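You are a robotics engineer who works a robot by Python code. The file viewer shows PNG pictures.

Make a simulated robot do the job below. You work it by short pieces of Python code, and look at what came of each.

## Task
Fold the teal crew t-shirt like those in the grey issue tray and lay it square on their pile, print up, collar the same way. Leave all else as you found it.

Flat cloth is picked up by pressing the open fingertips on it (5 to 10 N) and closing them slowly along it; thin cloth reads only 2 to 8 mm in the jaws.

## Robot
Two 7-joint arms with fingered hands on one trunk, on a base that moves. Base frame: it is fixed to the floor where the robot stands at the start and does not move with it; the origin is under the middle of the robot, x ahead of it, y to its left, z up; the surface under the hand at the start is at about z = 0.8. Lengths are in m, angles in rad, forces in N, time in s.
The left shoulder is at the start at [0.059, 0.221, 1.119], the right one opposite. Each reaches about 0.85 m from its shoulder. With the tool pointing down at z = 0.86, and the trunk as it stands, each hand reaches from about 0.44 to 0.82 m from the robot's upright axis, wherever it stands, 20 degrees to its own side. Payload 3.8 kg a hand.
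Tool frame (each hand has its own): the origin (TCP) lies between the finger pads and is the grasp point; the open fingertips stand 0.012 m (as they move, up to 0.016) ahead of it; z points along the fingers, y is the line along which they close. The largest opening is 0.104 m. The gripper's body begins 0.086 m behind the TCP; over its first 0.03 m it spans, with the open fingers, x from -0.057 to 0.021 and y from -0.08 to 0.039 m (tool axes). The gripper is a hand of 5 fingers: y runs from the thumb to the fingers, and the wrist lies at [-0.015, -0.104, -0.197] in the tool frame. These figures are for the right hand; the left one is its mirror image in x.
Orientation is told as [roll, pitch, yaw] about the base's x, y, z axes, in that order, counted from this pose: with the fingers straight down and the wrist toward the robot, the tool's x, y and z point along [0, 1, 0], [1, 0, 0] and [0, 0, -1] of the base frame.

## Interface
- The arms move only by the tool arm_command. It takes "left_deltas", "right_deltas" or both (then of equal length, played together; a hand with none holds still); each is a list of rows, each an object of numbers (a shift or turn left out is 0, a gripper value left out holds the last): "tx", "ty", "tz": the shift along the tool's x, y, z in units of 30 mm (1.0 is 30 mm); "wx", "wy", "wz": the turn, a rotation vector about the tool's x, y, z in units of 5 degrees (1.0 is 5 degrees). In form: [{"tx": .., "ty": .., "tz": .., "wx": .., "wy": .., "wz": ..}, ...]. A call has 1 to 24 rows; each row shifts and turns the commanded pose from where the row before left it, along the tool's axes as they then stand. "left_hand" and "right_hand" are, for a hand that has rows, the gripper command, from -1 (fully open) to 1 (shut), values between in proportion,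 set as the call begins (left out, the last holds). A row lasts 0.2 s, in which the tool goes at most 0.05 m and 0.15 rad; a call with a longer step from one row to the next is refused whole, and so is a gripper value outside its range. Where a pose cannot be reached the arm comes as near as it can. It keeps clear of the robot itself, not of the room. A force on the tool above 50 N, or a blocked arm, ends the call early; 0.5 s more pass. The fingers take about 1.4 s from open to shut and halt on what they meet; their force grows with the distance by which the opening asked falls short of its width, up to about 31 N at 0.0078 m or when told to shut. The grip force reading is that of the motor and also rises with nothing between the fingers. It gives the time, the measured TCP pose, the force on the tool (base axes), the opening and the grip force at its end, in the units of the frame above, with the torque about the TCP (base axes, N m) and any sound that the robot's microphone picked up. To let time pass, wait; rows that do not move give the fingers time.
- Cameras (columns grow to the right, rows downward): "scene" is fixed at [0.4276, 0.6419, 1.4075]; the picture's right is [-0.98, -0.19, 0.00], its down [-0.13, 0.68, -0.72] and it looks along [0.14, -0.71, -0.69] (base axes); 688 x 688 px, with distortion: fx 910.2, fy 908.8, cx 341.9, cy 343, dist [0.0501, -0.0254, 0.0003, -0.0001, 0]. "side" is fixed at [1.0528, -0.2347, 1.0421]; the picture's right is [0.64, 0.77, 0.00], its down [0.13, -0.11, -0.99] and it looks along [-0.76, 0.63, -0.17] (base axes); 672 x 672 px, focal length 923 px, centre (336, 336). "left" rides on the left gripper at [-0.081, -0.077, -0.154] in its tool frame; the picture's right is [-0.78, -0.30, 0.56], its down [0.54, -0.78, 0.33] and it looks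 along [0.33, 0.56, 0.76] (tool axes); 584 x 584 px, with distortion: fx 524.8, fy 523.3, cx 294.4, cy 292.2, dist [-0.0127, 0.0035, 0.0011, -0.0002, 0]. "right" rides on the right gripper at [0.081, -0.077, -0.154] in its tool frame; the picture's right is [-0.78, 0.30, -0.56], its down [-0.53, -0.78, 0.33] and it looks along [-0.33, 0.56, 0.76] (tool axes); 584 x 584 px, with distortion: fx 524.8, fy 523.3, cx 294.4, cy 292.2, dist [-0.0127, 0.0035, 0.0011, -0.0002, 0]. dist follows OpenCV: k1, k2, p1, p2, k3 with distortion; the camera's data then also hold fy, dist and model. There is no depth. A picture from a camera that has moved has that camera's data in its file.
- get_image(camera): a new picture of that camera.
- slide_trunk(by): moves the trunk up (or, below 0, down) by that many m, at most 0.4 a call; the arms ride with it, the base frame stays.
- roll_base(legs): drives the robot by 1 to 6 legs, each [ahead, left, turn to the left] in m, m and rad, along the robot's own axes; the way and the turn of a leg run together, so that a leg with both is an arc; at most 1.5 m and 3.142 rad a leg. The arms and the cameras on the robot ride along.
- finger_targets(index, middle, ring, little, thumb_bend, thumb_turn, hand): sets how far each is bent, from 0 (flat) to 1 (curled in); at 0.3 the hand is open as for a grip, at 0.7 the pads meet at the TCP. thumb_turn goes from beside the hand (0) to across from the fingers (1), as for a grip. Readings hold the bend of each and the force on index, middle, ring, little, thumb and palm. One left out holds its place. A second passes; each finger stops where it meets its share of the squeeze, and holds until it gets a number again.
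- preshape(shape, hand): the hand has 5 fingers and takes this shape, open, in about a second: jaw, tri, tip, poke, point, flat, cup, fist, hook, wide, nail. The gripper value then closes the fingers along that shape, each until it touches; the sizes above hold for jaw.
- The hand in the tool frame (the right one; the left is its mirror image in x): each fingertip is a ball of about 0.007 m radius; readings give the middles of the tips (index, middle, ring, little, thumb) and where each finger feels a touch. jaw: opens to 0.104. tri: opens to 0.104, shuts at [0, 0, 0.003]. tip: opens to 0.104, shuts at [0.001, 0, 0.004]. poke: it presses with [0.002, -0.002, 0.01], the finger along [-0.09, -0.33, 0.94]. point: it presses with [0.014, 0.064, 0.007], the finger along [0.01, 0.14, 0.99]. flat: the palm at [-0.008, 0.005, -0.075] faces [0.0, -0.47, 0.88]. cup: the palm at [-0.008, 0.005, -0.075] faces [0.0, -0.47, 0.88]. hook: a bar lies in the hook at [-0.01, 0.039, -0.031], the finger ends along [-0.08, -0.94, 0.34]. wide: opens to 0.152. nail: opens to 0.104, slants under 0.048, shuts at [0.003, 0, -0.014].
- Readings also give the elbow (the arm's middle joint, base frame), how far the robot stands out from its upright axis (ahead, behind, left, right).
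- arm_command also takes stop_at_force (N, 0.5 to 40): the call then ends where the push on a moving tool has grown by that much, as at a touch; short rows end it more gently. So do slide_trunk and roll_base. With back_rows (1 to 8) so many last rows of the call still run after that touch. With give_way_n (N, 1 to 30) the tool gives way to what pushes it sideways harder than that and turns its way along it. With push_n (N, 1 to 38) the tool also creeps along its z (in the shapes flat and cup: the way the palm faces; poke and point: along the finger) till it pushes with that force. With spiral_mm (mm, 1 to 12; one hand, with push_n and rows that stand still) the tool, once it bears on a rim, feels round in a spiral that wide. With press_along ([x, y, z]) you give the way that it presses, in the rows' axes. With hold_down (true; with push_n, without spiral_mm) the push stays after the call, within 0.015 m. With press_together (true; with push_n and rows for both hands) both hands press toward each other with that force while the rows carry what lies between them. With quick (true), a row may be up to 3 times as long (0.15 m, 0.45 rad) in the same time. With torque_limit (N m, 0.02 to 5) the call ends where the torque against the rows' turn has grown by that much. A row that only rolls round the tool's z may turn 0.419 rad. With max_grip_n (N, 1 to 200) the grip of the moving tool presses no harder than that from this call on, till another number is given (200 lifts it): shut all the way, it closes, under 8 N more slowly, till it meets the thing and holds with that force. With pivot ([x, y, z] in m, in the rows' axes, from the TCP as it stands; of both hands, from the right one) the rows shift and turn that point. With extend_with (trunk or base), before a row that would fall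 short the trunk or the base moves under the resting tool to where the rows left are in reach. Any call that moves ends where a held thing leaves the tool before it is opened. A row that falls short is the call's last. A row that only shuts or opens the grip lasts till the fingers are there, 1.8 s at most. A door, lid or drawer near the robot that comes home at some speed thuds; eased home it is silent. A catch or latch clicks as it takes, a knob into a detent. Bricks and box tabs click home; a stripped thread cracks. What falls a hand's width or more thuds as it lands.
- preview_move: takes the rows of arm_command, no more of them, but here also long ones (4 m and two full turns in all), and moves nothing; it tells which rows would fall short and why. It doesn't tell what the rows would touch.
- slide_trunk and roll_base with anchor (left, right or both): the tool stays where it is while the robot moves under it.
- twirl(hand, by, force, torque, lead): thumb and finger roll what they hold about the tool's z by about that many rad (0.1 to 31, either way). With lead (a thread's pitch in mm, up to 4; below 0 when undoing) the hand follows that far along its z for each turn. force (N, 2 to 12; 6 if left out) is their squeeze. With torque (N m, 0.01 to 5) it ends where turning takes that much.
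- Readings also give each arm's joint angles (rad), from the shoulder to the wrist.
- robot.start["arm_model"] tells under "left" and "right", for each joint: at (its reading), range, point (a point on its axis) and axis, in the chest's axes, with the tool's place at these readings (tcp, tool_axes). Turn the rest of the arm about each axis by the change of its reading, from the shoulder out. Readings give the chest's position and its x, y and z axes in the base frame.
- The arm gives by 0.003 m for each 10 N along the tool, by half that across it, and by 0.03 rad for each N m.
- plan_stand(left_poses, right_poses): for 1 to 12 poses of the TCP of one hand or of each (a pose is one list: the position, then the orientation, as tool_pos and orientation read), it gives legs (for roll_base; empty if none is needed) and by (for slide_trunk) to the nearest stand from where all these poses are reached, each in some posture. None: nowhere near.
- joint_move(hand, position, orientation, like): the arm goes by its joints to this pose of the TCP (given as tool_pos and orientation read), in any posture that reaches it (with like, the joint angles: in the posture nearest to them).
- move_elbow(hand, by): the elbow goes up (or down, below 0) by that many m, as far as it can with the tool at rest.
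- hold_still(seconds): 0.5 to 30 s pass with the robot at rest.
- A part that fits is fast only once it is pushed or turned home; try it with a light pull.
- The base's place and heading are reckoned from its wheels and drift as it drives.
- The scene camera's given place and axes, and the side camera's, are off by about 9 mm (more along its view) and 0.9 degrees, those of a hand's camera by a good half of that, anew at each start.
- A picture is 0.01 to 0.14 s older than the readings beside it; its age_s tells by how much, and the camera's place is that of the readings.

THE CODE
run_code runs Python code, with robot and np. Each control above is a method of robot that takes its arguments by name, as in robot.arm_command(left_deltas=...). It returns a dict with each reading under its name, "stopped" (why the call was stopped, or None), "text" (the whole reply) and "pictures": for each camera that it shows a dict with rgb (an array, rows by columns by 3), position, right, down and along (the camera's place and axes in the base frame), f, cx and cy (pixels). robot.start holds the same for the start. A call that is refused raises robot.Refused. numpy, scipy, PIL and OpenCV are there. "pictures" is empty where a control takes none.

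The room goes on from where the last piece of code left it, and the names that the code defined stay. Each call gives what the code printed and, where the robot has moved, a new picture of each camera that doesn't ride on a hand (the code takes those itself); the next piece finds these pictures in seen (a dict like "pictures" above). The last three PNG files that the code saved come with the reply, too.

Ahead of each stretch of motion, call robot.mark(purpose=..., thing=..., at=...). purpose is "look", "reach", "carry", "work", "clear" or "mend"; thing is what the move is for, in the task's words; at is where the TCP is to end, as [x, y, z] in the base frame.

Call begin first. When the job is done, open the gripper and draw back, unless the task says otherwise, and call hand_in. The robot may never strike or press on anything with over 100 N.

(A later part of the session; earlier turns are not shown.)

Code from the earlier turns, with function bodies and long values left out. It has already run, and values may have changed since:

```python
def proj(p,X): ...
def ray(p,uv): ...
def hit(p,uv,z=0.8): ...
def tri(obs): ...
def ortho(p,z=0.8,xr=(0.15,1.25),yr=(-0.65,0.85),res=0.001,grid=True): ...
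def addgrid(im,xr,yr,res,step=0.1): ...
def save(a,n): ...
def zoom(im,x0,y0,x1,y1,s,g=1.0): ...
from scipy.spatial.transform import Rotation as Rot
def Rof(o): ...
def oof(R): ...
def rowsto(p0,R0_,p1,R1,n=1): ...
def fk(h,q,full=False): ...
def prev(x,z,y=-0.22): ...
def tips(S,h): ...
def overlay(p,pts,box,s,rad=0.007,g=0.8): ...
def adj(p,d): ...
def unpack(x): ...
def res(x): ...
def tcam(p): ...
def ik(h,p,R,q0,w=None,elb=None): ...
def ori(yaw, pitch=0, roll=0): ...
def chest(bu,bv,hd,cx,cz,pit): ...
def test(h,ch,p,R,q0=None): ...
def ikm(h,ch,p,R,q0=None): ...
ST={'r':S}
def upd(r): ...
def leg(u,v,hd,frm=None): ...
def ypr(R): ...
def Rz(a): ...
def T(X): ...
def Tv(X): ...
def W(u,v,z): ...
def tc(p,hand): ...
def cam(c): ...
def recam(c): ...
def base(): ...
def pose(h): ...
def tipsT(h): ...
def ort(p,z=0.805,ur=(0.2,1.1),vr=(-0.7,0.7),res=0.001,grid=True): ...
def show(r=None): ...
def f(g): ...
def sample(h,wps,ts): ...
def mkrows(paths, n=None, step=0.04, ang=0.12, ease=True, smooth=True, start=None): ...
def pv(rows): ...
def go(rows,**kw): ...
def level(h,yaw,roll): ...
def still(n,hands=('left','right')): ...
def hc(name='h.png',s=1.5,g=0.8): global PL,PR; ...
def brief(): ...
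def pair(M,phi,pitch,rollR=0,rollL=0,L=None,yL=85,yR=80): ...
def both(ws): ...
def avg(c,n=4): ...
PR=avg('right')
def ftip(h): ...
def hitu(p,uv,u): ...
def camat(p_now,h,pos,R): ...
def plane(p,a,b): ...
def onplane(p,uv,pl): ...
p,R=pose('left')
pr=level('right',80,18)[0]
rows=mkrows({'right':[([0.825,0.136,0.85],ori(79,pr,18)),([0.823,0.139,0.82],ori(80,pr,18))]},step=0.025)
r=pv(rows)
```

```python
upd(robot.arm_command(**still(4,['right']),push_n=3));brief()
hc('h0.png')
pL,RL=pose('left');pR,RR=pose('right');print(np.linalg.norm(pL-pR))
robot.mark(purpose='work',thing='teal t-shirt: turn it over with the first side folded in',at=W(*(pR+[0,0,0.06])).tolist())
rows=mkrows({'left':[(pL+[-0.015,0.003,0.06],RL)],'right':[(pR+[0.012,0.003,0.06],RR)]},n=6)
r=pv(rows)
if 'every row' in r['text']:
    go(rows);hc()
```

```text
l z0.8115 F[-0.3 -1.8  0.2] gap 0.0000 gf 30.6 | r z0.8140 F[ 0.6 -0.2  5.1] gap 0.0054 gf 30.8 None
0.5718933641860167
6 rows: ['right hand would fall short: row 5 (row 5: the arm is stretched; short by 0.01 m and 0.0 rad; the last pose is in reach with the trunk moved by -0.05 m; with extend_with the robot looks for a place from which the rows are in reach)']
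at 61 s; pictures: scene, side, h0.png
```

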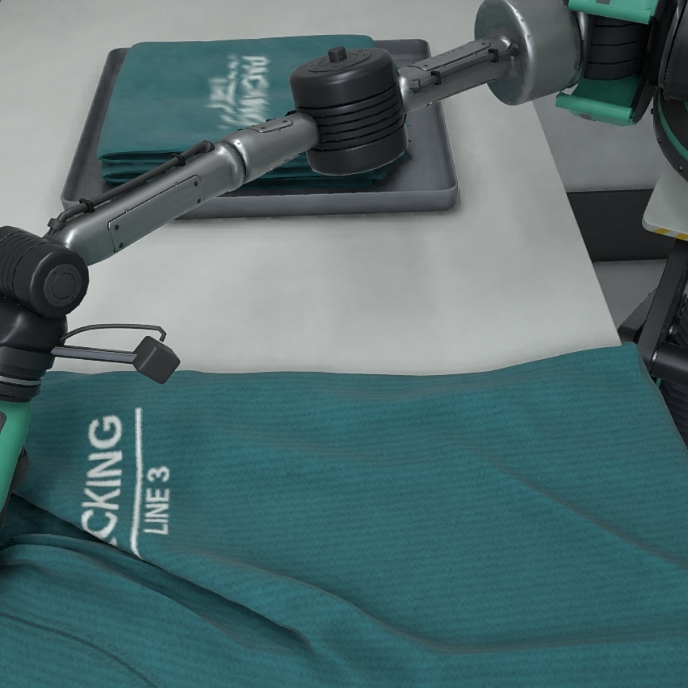

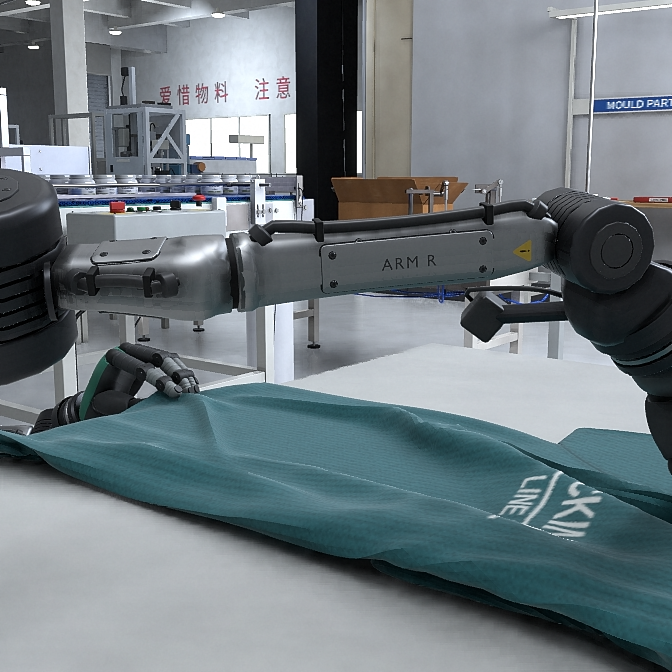

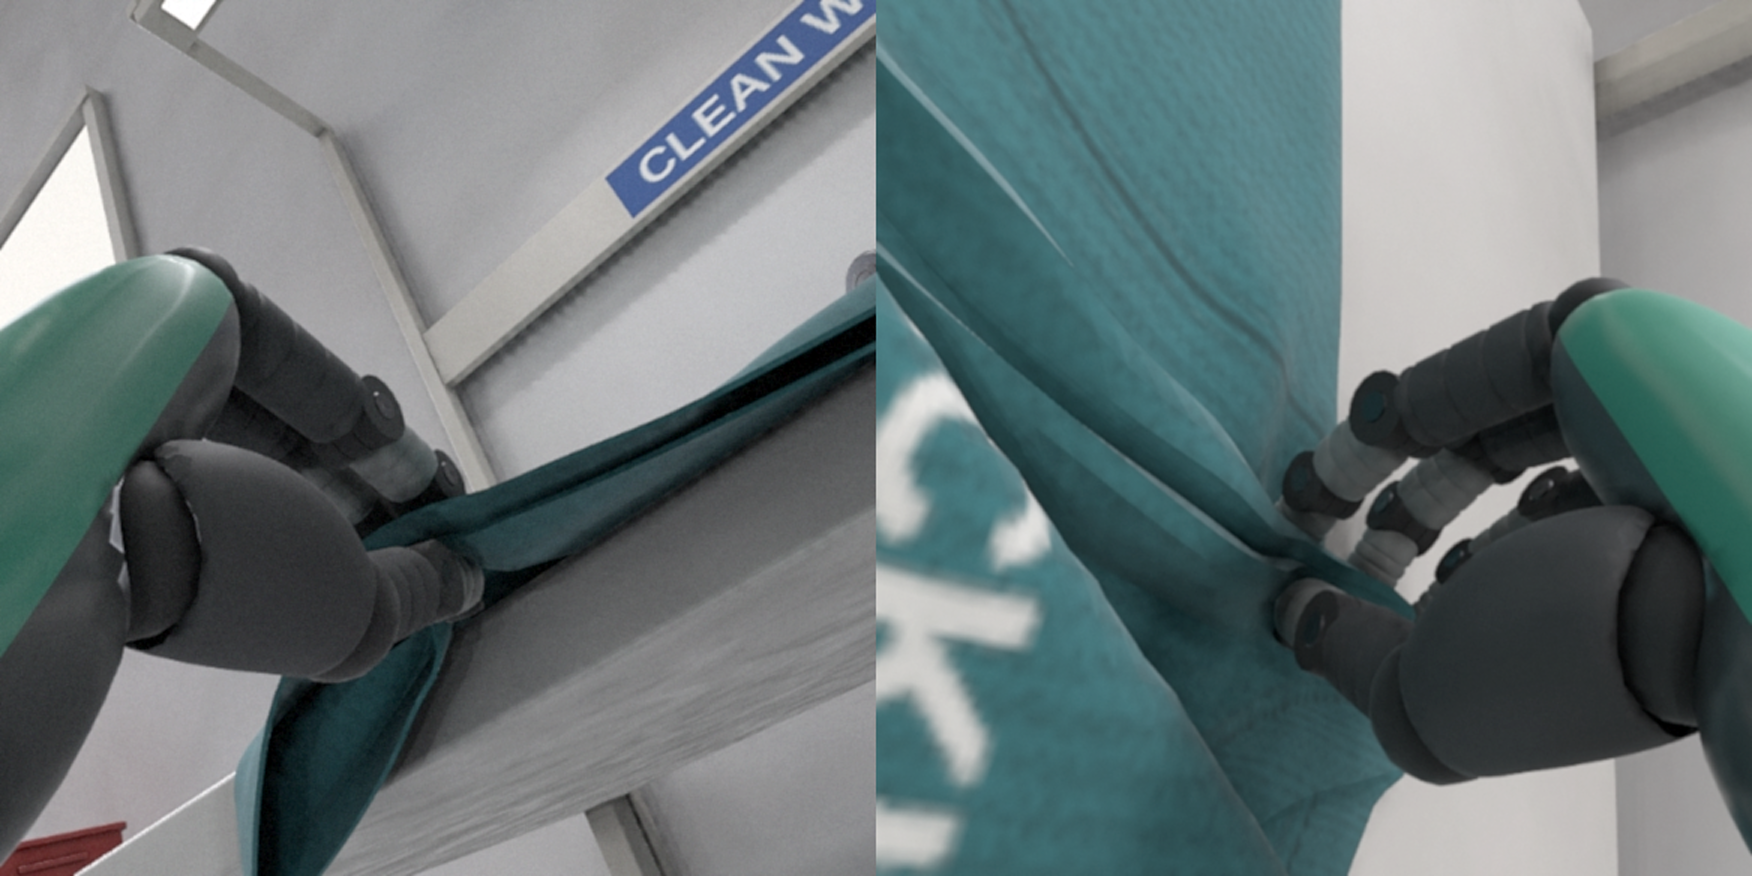

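```python
pL,RL=pose('left');pR,RR=pose('right')
a=mkrows({'left':[(pL+[0,0,0.004],RL)],'right':[(pR+[0,0,0.006],RR)]},n=3,ease=False)
st={'left':(pL+[0,0,0.004],RL),'right':(pR+[0,0,0.006],RR)}
b=mkrows({'left':[(pL+[-0.018,0,0.06],ori(14,80,5))],'right':[(pR+[0.015,0.01,0.06],ori(78,4,27))]},n=5,start=st)
rows={k:a[k]+b[k] for k in a}
r=pv(rows)
if 'every row' in r['text']:
    go(rows);hc();print(np.linalg.norm(pose('left')[0]-pose('right')[0]))
```

```text
8 rows: ['every row is in reach']
stopped None t 64.0 base [ 0.03  -0.315 60.417] trunk [-0.1, 0.356] chest [ 0.063 -0.259  1.014] pitch 18.9 out [0.85, 0.33, 0.48, 0.52]
left [0.2388 0.1823 0.8703] [12.6 80.1  3.6] F [ 0.3 -1.8 -0.1] gap 0.0 gf 31.2 [0.0, 0.1, 0.1, 0.0, 0.0, 0.0] q [0.332, 0.717, -0.363, 2.063, -0.021, 0.429, 0.799] elb [-0.26 -0.    0.78]
right [0.8405 0.1474 0.8705] [78.1  3.8 27.1] F [-0.5  0.  -0.1] gap 0.0012 gf 31.2 [0.0, 0.0, 0.0, 0.0, 0.1, 0.1] q [1.871, 0.684, -1.262, 0.63, 1.201, -0.894, -0.497] elb [ 0.54 -0.2   1.  ]
  extra {"left joints allow a turn about the tool's z of": [4.014, -1.222], "right joints allow a turn about the tool's z of": [1.396, 0.0]}
0.6027237592794893
at 65 s; pictures: scene, side, h.png
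```

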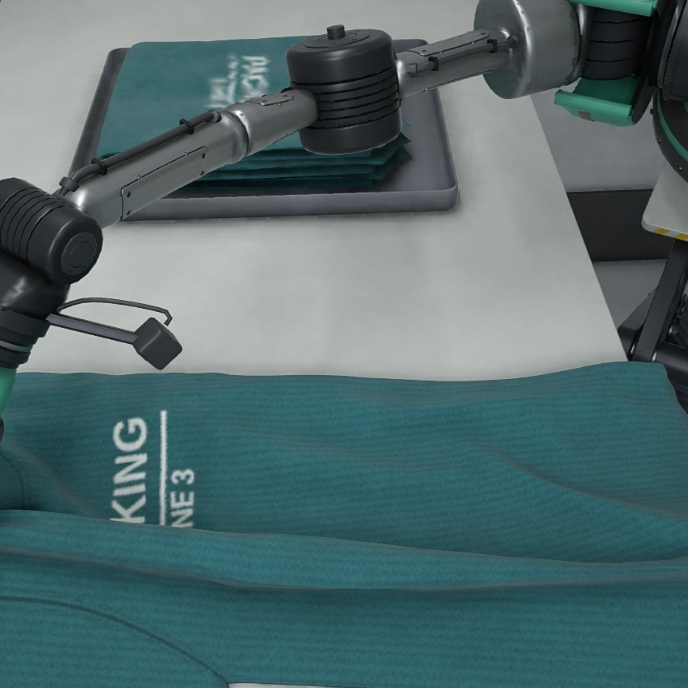

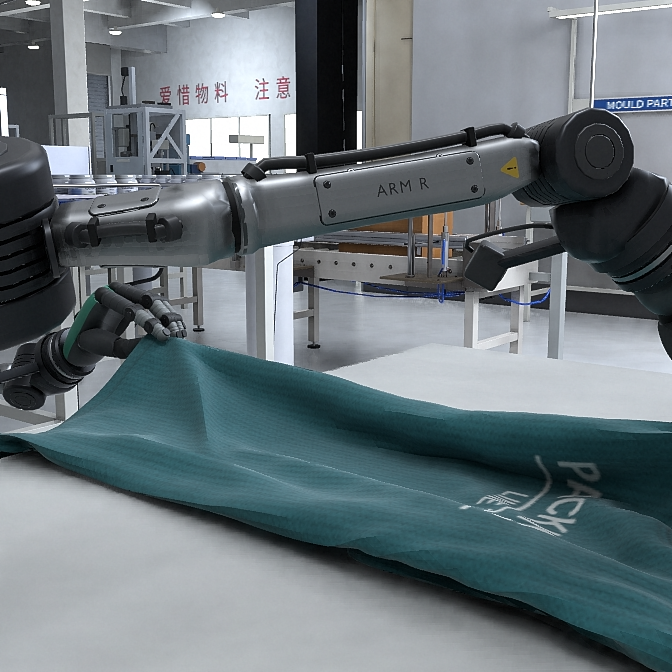

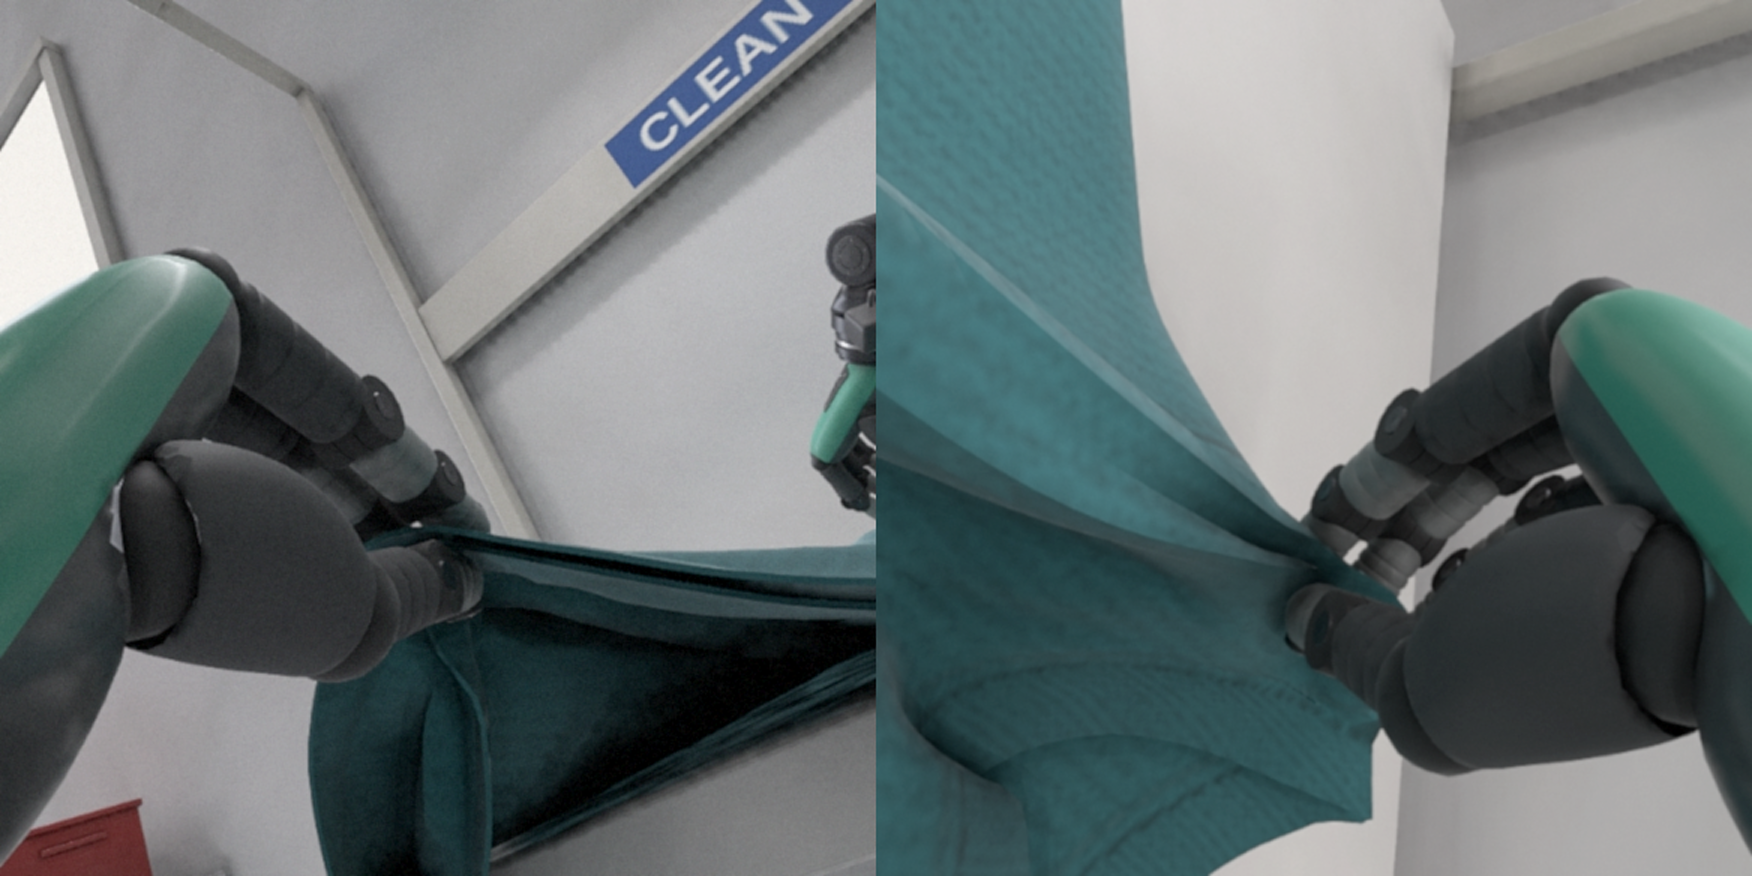

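```python
def oL(yaw,pitch,tw):
    # left hand along the ridge; tw turns the fingers from the top toward -v
    return Rot.from_euler('x',tw,degrees=True).as_matrix()@ori(yaw,pitch,0)
CH0=lambda bu,bv,hd: chest(bu,bv,hd,0.021,1.126,9.9)
CH1=lambda bu,bv,hd: chest(bu,bv,hd,0.064,1.014,18.9)
def rep(h,ch,p,R,q0=None):
    q,e,m,pts=ikm(h,ch,p,R,np.array(ST['r'][h+'_joint angles']) if q0 is None else q0)
    return '%s err %.3f marg %.2f reach %.3f elb %s wr %s'%(h[0],e,m,np.linalg.norm(pts[5]-pts[1]),np.round(pts[3],2),np.round(pts[5],2))
print(np.round(oL(0,85,45),2))
for vb,v,z,Ro,Lo in [(-0.315,0.17,1.1,ori(65,40,25),oL(15,85,0)),(-0.315,0.19,1.34,ori(55,70,10),oL(25,95,0)),(-0.09,0.45,1.32,ori(55,70,10),oL(25,95,0)),(-0.09,0.21,1.09,ori(65,45,20),oL(5,85,35)),
                     (-0.38,0.15,1.09,ori(60,55,20),oL(10,85,35)),(-0.38,-0.08,0.83,ori(75,25,28),oL(0,80,50))]:
    ch=CH0(0.03,vb,60)
    print(vb,v,z,rep('right',ch,[0.872,v,z],Ro),'|',rep('left',ch,[0.252,v,z],Lo))
```

```text
[[ 0.    0.09  1.  ]
 [ 0.71 -0.7   0.06]
 [ 0.71  0.7  -0.06]]
-0.315 0.17 1.1 r err 0.000 marg 0.42 reach 0.617 elb [ 0.5  -0.22  1.13] wr [0.72 0.02 1.17] | l err 0.000 marg 0.38 reach 0.353 elb [-0.22 -0.    0.89] wr [0.05 0.13 1.01]
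-0.315 0.19 1.34 r err 0.024 marg 0.16 reach 0.623 elb [ 0.47 -0.19  1.2 ] wr [0.71 0.01 1.3 ] | l err 0.000 marg 0.41 reach 0.360 elb [-0.13  0.1   0.97] wr [0.08 0.12 1.22]
-0.09 0.45 1.32 r err 0.041 marg 0.16 reach 0.623 elb [0.46 0.04 1.19] wr [0.7  0.26 1.28] | l err 0.000 marg 0.50 reach 0.383 elb [-0.14  0.32  0.96] wr [0.08 0.38 1.2 ]
-0.09 0.21 1.09 r err 0.000 marg 1.16 reach 0.522 elb [ 0.54 -0.22  1.11] wr [0.74 0.04 1.15] | l err 0.000 marg 0.09 reach 0.276 elb [-0.26  0.22  0.9 ] wr [0.05 0.26 1.02]
-0.38 0.15 1.09 r err 0.010 marg 0.16 reach 0.623 elb [ 0.47 -0.24  1.12] wr [ 0.71 -0.02  1.11] | l err 0.000 marg 0.80 reach 0.452 elb [-0.21 -0.01  0.93] wr [0.05 0.18 1.01]
-0.38 -0.08 0.83 r err 0.000 marg 1.00 reach 0.569 elb [ 0.54 -0.45  1.05] wr [ 0.75 -0.22  0.95] | l err 0.000 marg 0.64 reach 0.416 elb [-0.27 -0.11  0.88] wr [ 0.04 -0.02  0.8 ]
at 65 s; pictures: none, as the robot has not moved
```

```python
LEN=0.618
rows=mkrows({'left':[([0.245,0.165,0.93],oL(16,82,0)),([0.25,0.145,1.0],oL(18,85,0))],'right':[([0.855,0.14,0.93],ori(68,25,25)),([0.866,0.135,1.0],ori(58,48,18))]},step=0.025,ang=0.1)
r=pv(rows)
if 'every row' in r['text']:
    go(rows)
    if ST['r']['stopped'] is None:
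        upd(robot.slide_trunk(by=0.1));show();hc()
        rows=mkrows({'left':[([0.252,0.14,1.335],oL(22,92,0))],'right':[([0.87,0.14,1.335],ori(46,78,8))]},step=0.03,ang=0.1)
        r=pv(rows)
```

```text
10 rows: ['every row is in reach']
stopped None t 67.3 base [ 0.03  -0.315 60.417] trunk [-0.1, 0.356] chest [ 0.063 -0.259  1.014] pitch 19.0 out [0.83, 0.33, 0.45, 0.55]
left [0.2509 0.1458 1.0005] [16.8 84.9 -1. ] F [ 0.8 -1.6 -0.4] gap 0.0 gf 30.9 [0.0, 0.0, 0.0, 0.0, 0.0, 0.1] q [0.403, 0.578, -0.321, 2.4, -0.031, -0.03, 0.716] elb [-0.22 -0.    0.75]
right [0.8653 0.1352 0.9997] [58.  47.8 18.1] F [-1.   0.3 -0.4] gap 0.0006 gf 31.1 [0.1, 0.0, 0.1, 0.0, 0.0, 0.0] q [1.695, 1.038, -1.093, 1.216, 0.396, -0.518, 0.719] elb [ 0.56 -0.31  0.98]
  extra {"left joints allow a turn about the tool's z of": [3.84, -0.524], "right joints allow a turn about the tool's z of": [1.745, -0.175]}
stopped None t 69.3 base [ 0.03  -0.315 60.417] trunk [-0.2, 0.256] chest [ 0.041 -0.297  1.127] pitch 9.9 out [0.83, 0.33, 0.44, 0.55]
left [0.2512 0.1471 1.0987] [19.2 85.   1.2] F [ 1.4 -1.2  0.3] gap 0.0 gf 30.7 [0.1, 0.0, 0.1, 0.0, 0.0, 0.0] q [0.342, 0.557, -0.375, 2.224, 0.202, 0.065, 0.49] elb [-0.22 -0.02  0.88]
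right [0.866  0.1362 1.0969] [58.  47.7 18.1] F [-1.1  0.4 -0.7] gap 0.0006 gf 31.1 [0.1, 0.0, 0.0, 0.1, 0.0, 0.1] q [1.346, 0.71, -0.546, 0.929, 0.351, -0.471, 0.239] elb [ 0.52 -0.27  1.05]
9 rows: ['every row is in reach']
at 71 s; pictures: scene, side, h.png
```

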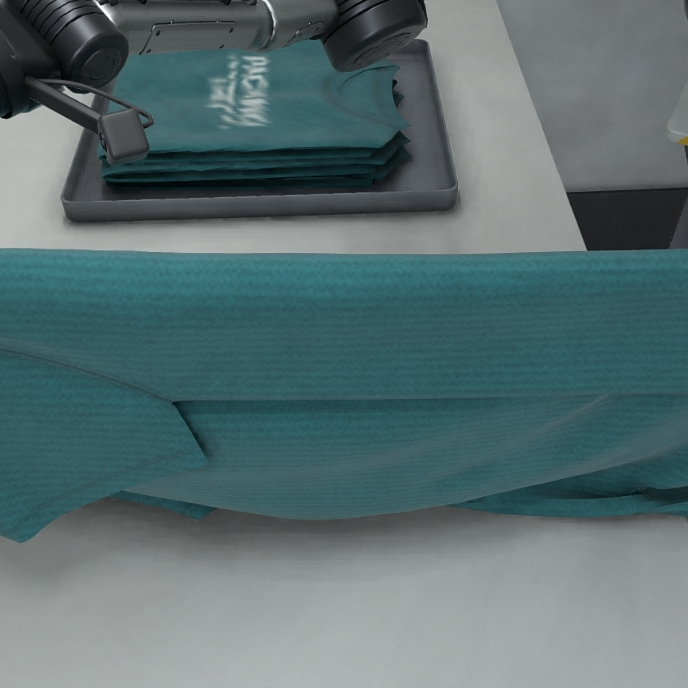

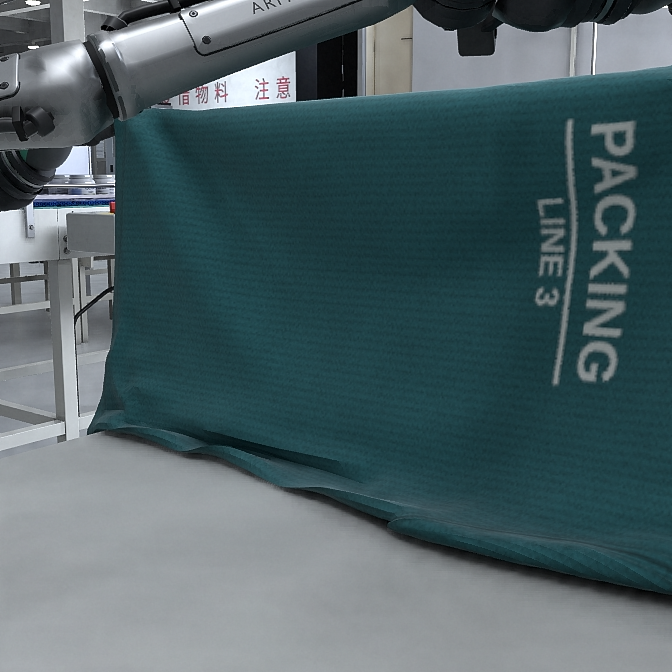

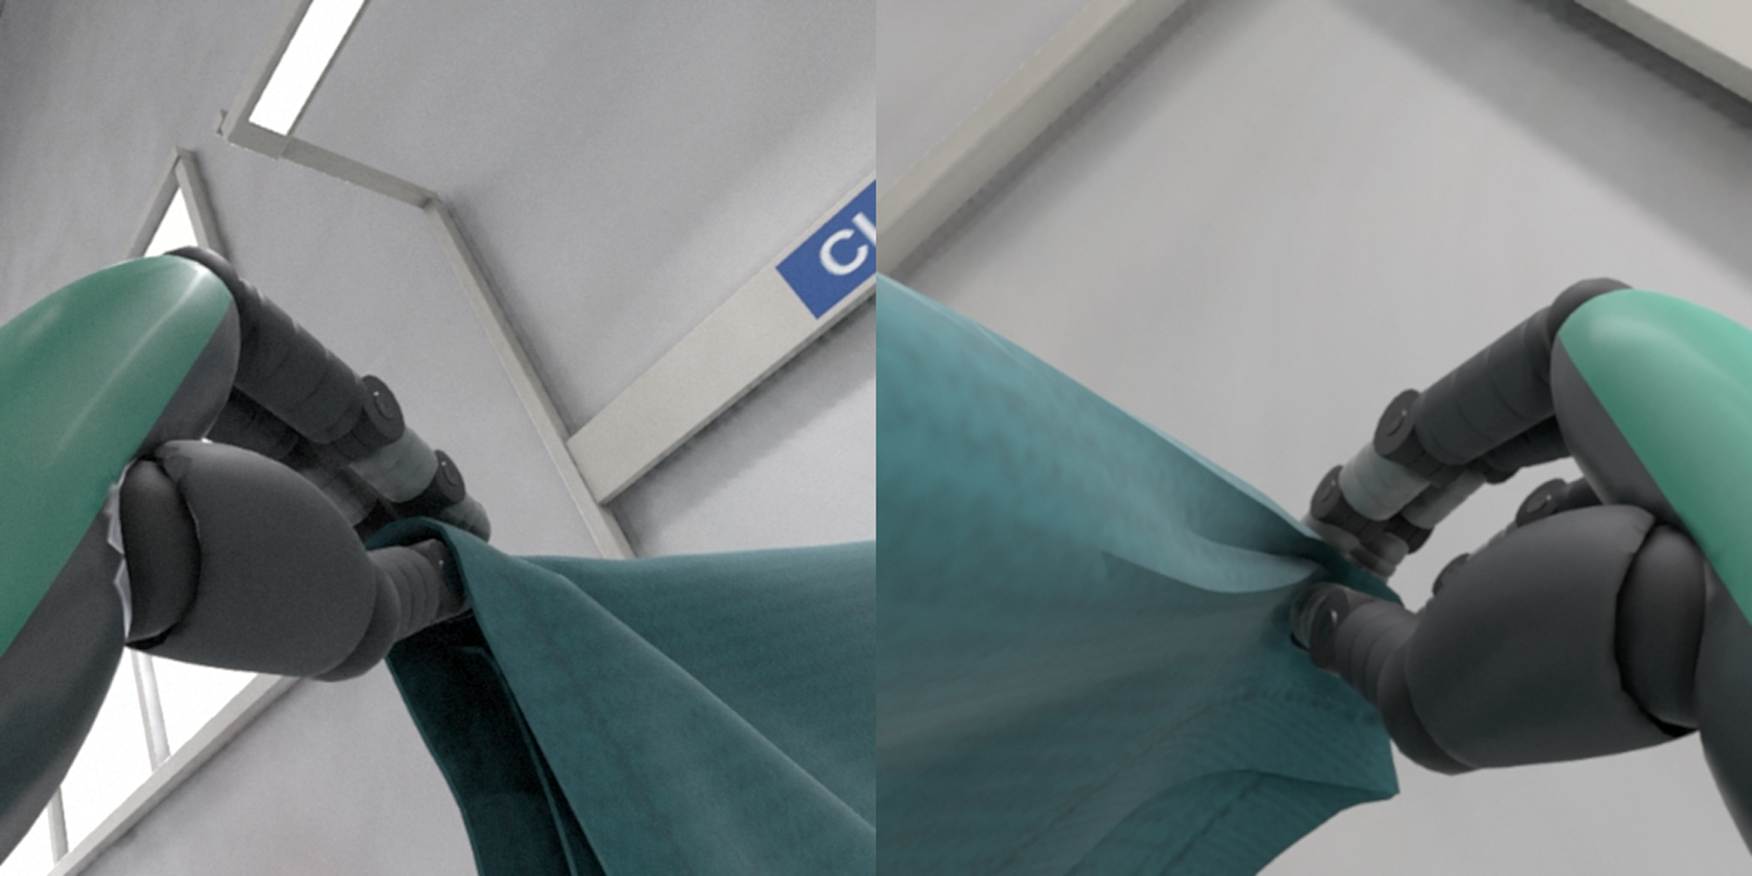

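```python
robot.mark(purpose='work',thing='teal t-shirt: turn it over with the first side folded in',at=W(0.87,0.14,1.335).tolist())
go(rows);hc()
```

```text
stopped None t 73.5 base [ 0.03  -0.315 60.417] trunk [-0.2, 0.256] chest [ 0.041 -0.298  1.126] pitch 9.9 out [0.83, 0.33, 0.39, 0.55]
left [0.2528 0.1387 1.3364] [-154.4   88.2 -176.2] F [ 1.  -1.4 -0.5] gap 0.0 gf 30.8 [0.0, 0.1, 0.0, 0.0, 0.0, 0.1] q [0.976, 0.377, -0.353, 2.238, 0.26, -0.501, 0.59] elb [-0.11  0.08  0.95]
right [0.8691 0.1383 1.3371] [45.7 78.3  7.8] F [-1.2  0.7 -0.6] gap 0.0003 gf 30.6 [0.0, 0.0, 0.0, 0.0, 0.1, 0.0] q [1.658, 0.445, -0.148, 0.651, -0.229, -0.129, 0.387] elb [ 0.49 -0.2   1.13]
  extra {"left joints allow a turn about the tool's z of": [5.236, -0.873], "right joints allow a turn about the tool's z of": [0.0, 0.0]}
at 74 s; pictures: scene, side, h.png
```

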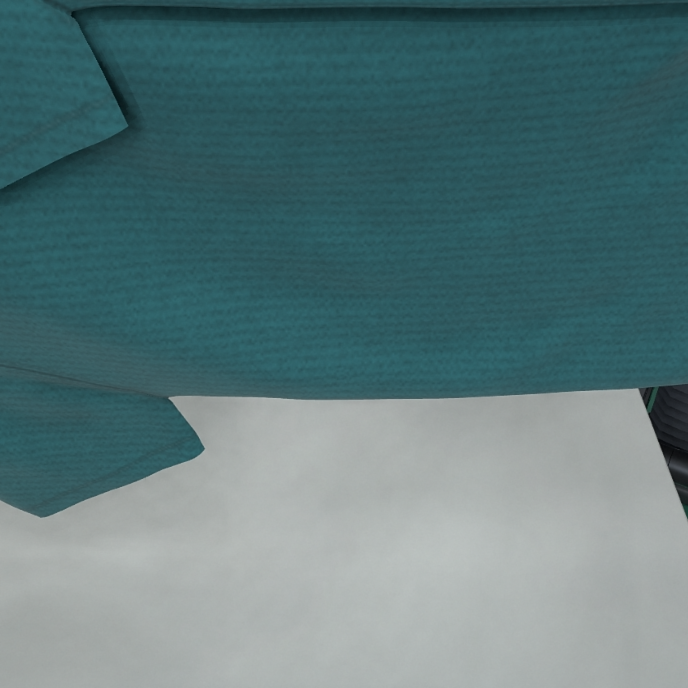

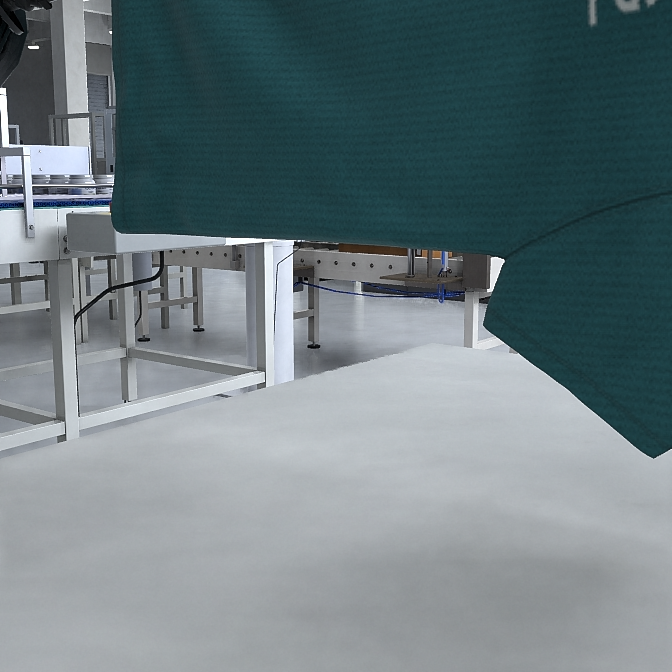

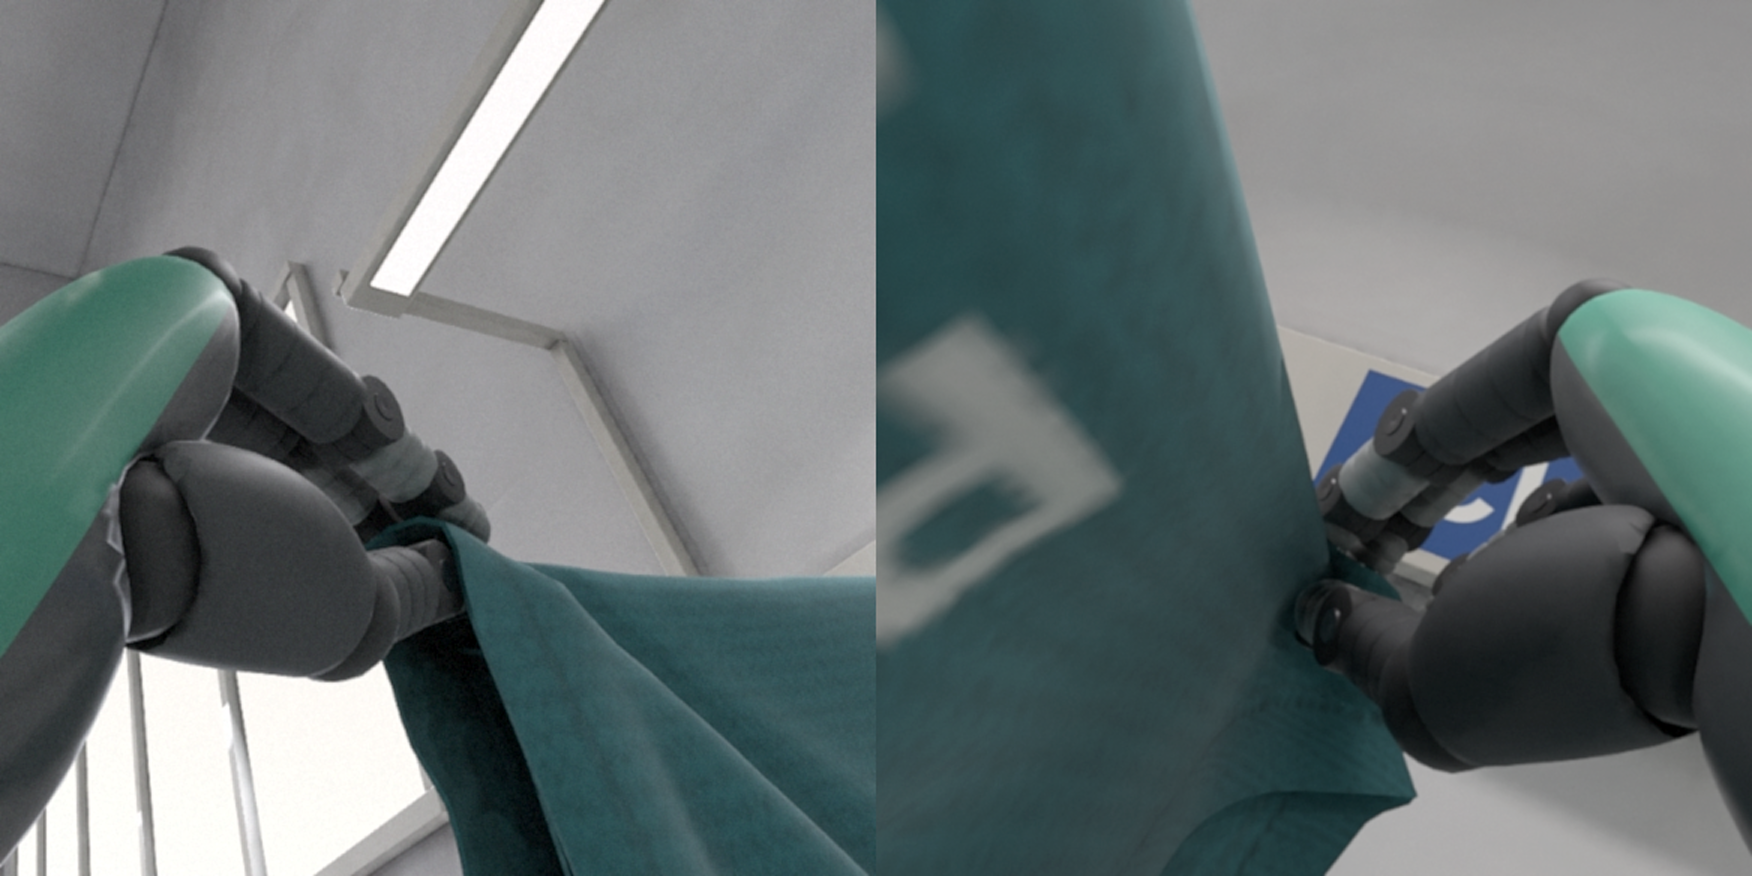

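```python
C1=cam('scene');C2=cam('side')
def hitv(p,uv,v):
    d=ray(p,uv);return p['position']+d*(v-p['position'][1])/d[1]
print('tip',tri([(C1,(43,517)),(C2,(654,458))]))
print('pit',tri([(C1,(170,397)),(C2,(507,258))]))
print('hem',hitv(C2,(113,232),0.14),'flap pit',hitv(C1,(73,13),0.15))
L=leg(0.03,-0.025,60.4);print(L)
robot.mark(purpose='work',thing='teal t-shirt: turn it over with the first side folded in',at=W(0.87,0.43,1.335).tolist())
upd(robot.roll_base(legs=[L]));show()
```

```text
tip (array([0.77125686, 0.13121969, 0.85208184]), [array([-4.4,  1. ]), array([-4.9,  0.1])])
pit (array([0.65916987, 0.13481215, 0.9789496 ]), [array([-1.5,  0.7]), array([-1.5, -0.3])])
hem [0.21928816 0.14       0.98026942] flap pit [0.66091999 0.15       1.23673837]
[0.2519772884255861, 0.14269211748394398, -0.0002966083739352848]
stopped None t 77.1 base [ 0.034 -0.032 60.417] trunk [-0.2, 0.256] chest [ 0.044 -0.018  1.126] pitch 9.9 out [0.83, 0.36, 0.39, 0.55]
left [0.256  0.4181 1.3369] [-152.8   88.1 -174.5] F [ 1.3 -1.6 -0.3] gap 0.0 gf 31.0 [0.0, 0.0, 0.0, 0.1, 0.1, 0.0] q [0.974, 0.377, -0.353, 2.238, 0.26, -0.499, 0.59] elb [-0.11  0.36  0.95]
right [0.873  0.4175 1.3375] [45.3 78.3  7.3] F [-0.8  0.4 -0.6] gap 0.0003 gf 30.7 [0.0, 0.1, 0.0, 0.1, 0.0, 0.0] q [1.658, 0.443, -0.148, 0.648, -0.229, -0.129, 0.387] elb [0.49 0.08 1.13]
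at 77 s; pictures: scene, side
```

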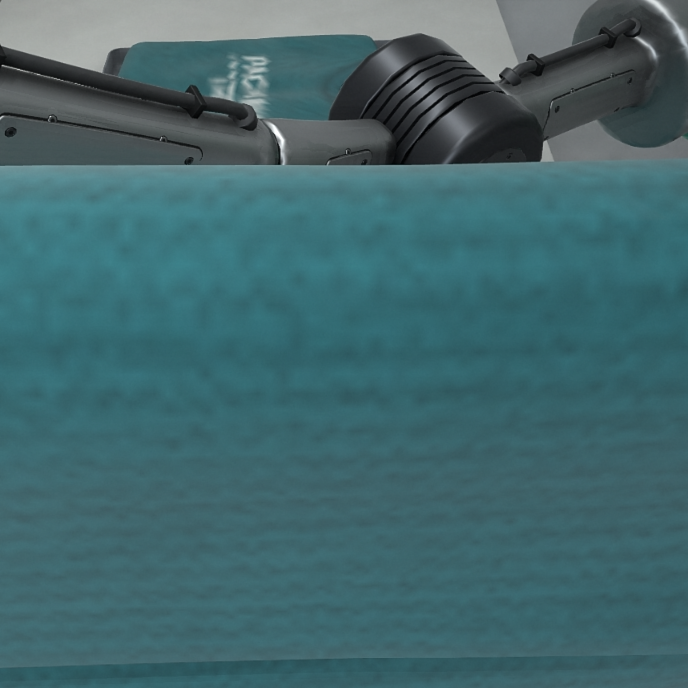

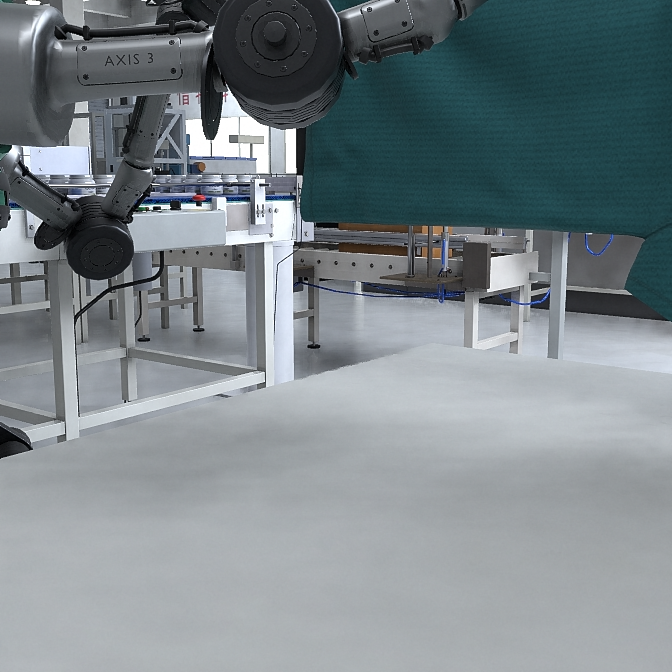

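```python
for ve,tw,yw in [(0.21,30,5),(0.18,35,0),(0.15,45,0),(0.12,55,-5)]:
    z=1.295-(0.405-ve)*0.95
    rows=mkrows({'left':[([0.259,0.405,1.295],oL(20,90,3)),([0.259,ve,z],oL(yw,85,tw))],'right':[([0.877,0.405,1.295],ori(48,74,10)),([0.877,ve,z],ori(62,45,20))]},step=0.022)
    print(ve,z,end=' ');pv(rows)
```

```text
0.21 1.10975 16 rows: ['left hand would fall short: row 14, 15, 16 (row 14: joint 4 at its end (1 is at the shoulder); short by 0.011 m and 0.017 rad; the last pose is in reach with the trunk moved by 0.05 m; with extend_with the robot looks for a place from which the rows are in reach)']
0.18 1.0812499999999998 18 rows: ['left hand would fall short: row 16, 17 (row 16: joint 4 at its end (1 is at the shoulder); short by 0.011 m and 0.017 rad; the last pose is in reach with the trunk moved by 0.05 m; with extend_with the robot looks for a place from which the rows are in reach)']
0.15 1.0527499999999999 20 rows: ['left hand would fall short: row 18, 19 (row 18: joint 4 at its end (1 is at the shoulder); short by 0.024 m and 0.052 rad; the last pose is in reach with the trunk moved by 0.05 m; with extend_with the robot looks for a place from which the rows are in reach)']
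0.12 1.0242499999999999 21 rows: ['left hand would fall short: row 18, 19, 20, 21 (row 18: joint 4 at its end (1 is at the shoulder); short by 0.01 m and 0.017 rad; the last pose is in reach with the trunk moved by 0.05 m; with extend_with the robot looks for a place from which the rows are in reach)']
at 79 s; pictures: scene, side
```

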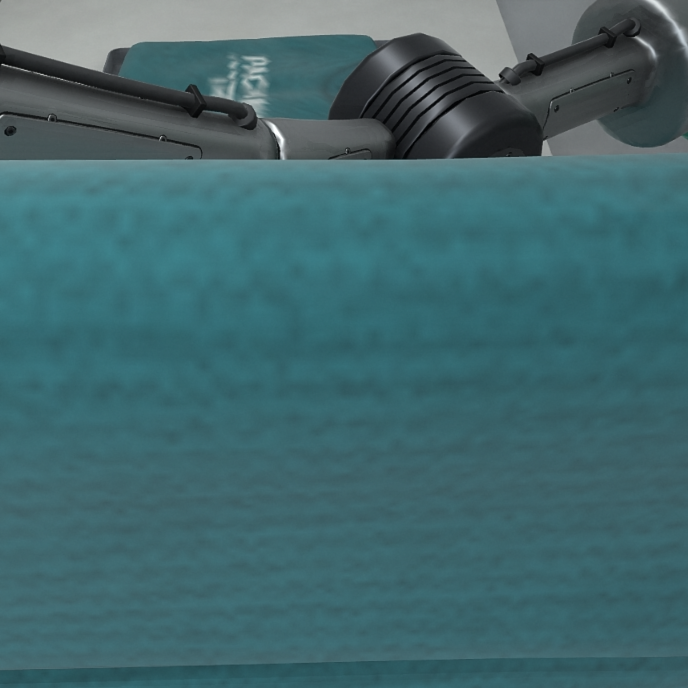

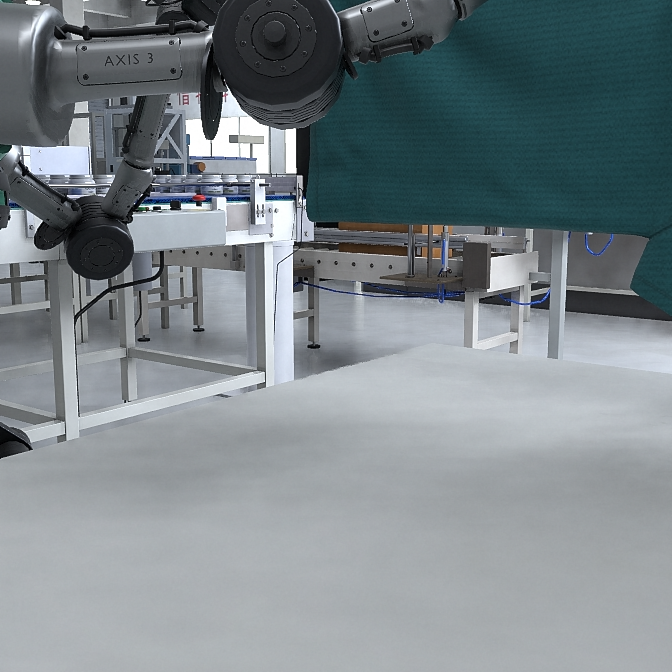

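```python
def oL2(yaw,pitch,tw): return Rz(np.radians(yaw))@Rot.from_euler('x',tw,degrees=True).as_matrix()@ori(0,pitch,0)
opts={}
for ve,tw,yw in [(0.17,45,-8),(0.15,50,-12),(0.13,55,-15),(0.11,60,-20)]:
    z=1.295-(0.405-ve)*0.95
    rows=mkrows({'left':[([0.259,0.405,1.295],oL2(17,90,6)),([0.259,ve,z],oL2(yw,88,tw))],'right':[([0.877,0.405,1.295],ori(48,74,10)),([0.877,ve,z],ori(62,45,20))]},step=0.022)
    print(ve,z,end=' ');r=pv(rows);opts[ve]=rows
```

```text
0.17 1.07175 18 rows: ['every row is in reach']
0.15 1.0527499999999999 20 rows: ['every row is in reach']
0.13 1.03375 21 rows: ['every row is in reach']
0.11 1.0147499999999998 22 rows: ['every row is in reach']
at 79 s; pictures: scene, side
```

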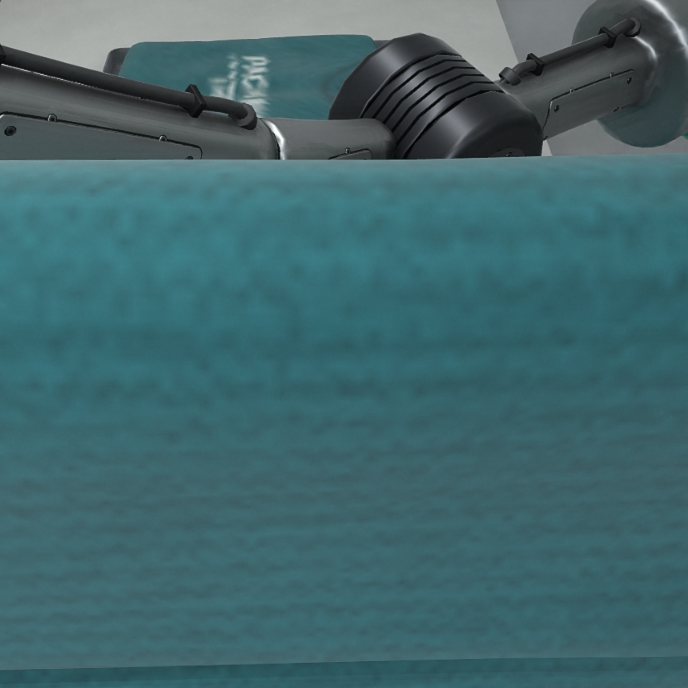

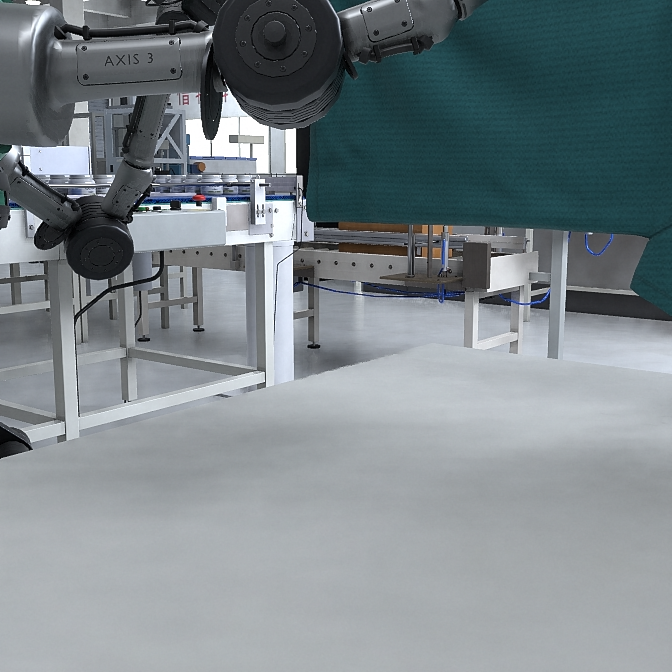

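```python
ve=0.14;z=1.05
rows=mkrows({'left':[([0.259,0.405,1.297],oL2(17,90,6)),([0.259,ve,z],oL2(-13,88,52))],'right':[([0.877,0.405,1.297],ori(48,74,10)),([0.877,ve,z],ori(60,48,20))]},step=0.022)
r=pv(rows)
if 'every row' in r['text']:
    robot.mark(purpose='work',thing='teal t-shirt: lay it face down with the first side folded in',at=W(0.877,ve,z).tolist())
    go(rows);hc()
```

```text
20 rows: ['every row is in reach']
stopped None t 83.8 base [ 0.034 -0.032 60.417] trunk [-0.2, 0.256] chest [ 0.044 -0.017  1.126] pitch 9.9 out [0.59, 0.36, 0.48, 0.69]
left [0.2586 0.1405 1.0499] [-100.4   38.3  -88.4] F [-0.  -2.  -0.6] gap 0.0 gf 31.5 [0.1, 0.1, 0.0, 0.0, 0.0, 0.0] q [0.799, 0.841, -1.133, 2.405, -0.202, 0.436, 0.26] elb [-0.24  0.34  0.95]
right [0.8757 0.1402 1.0511] [60.4 48.2 20.4] F [-0.5  0.2 -0.4] gap 0.0003 gf 31.3 [0.0, 0.0, 0.0, 0.1, 0.0, 0.0] q [-0.454, 1.293, 0.789, 1.6, 0.822, -0.227, 0.286] elb [ 0.5  -0.25  1.06]
  extra {"left joints allow a turn about the tool's z of": [1.222, -1.222], "right joints allow a turn about the tool's z of": [4.014, 0.0]}
at 85 s; pictures: scene, side, h.png
```

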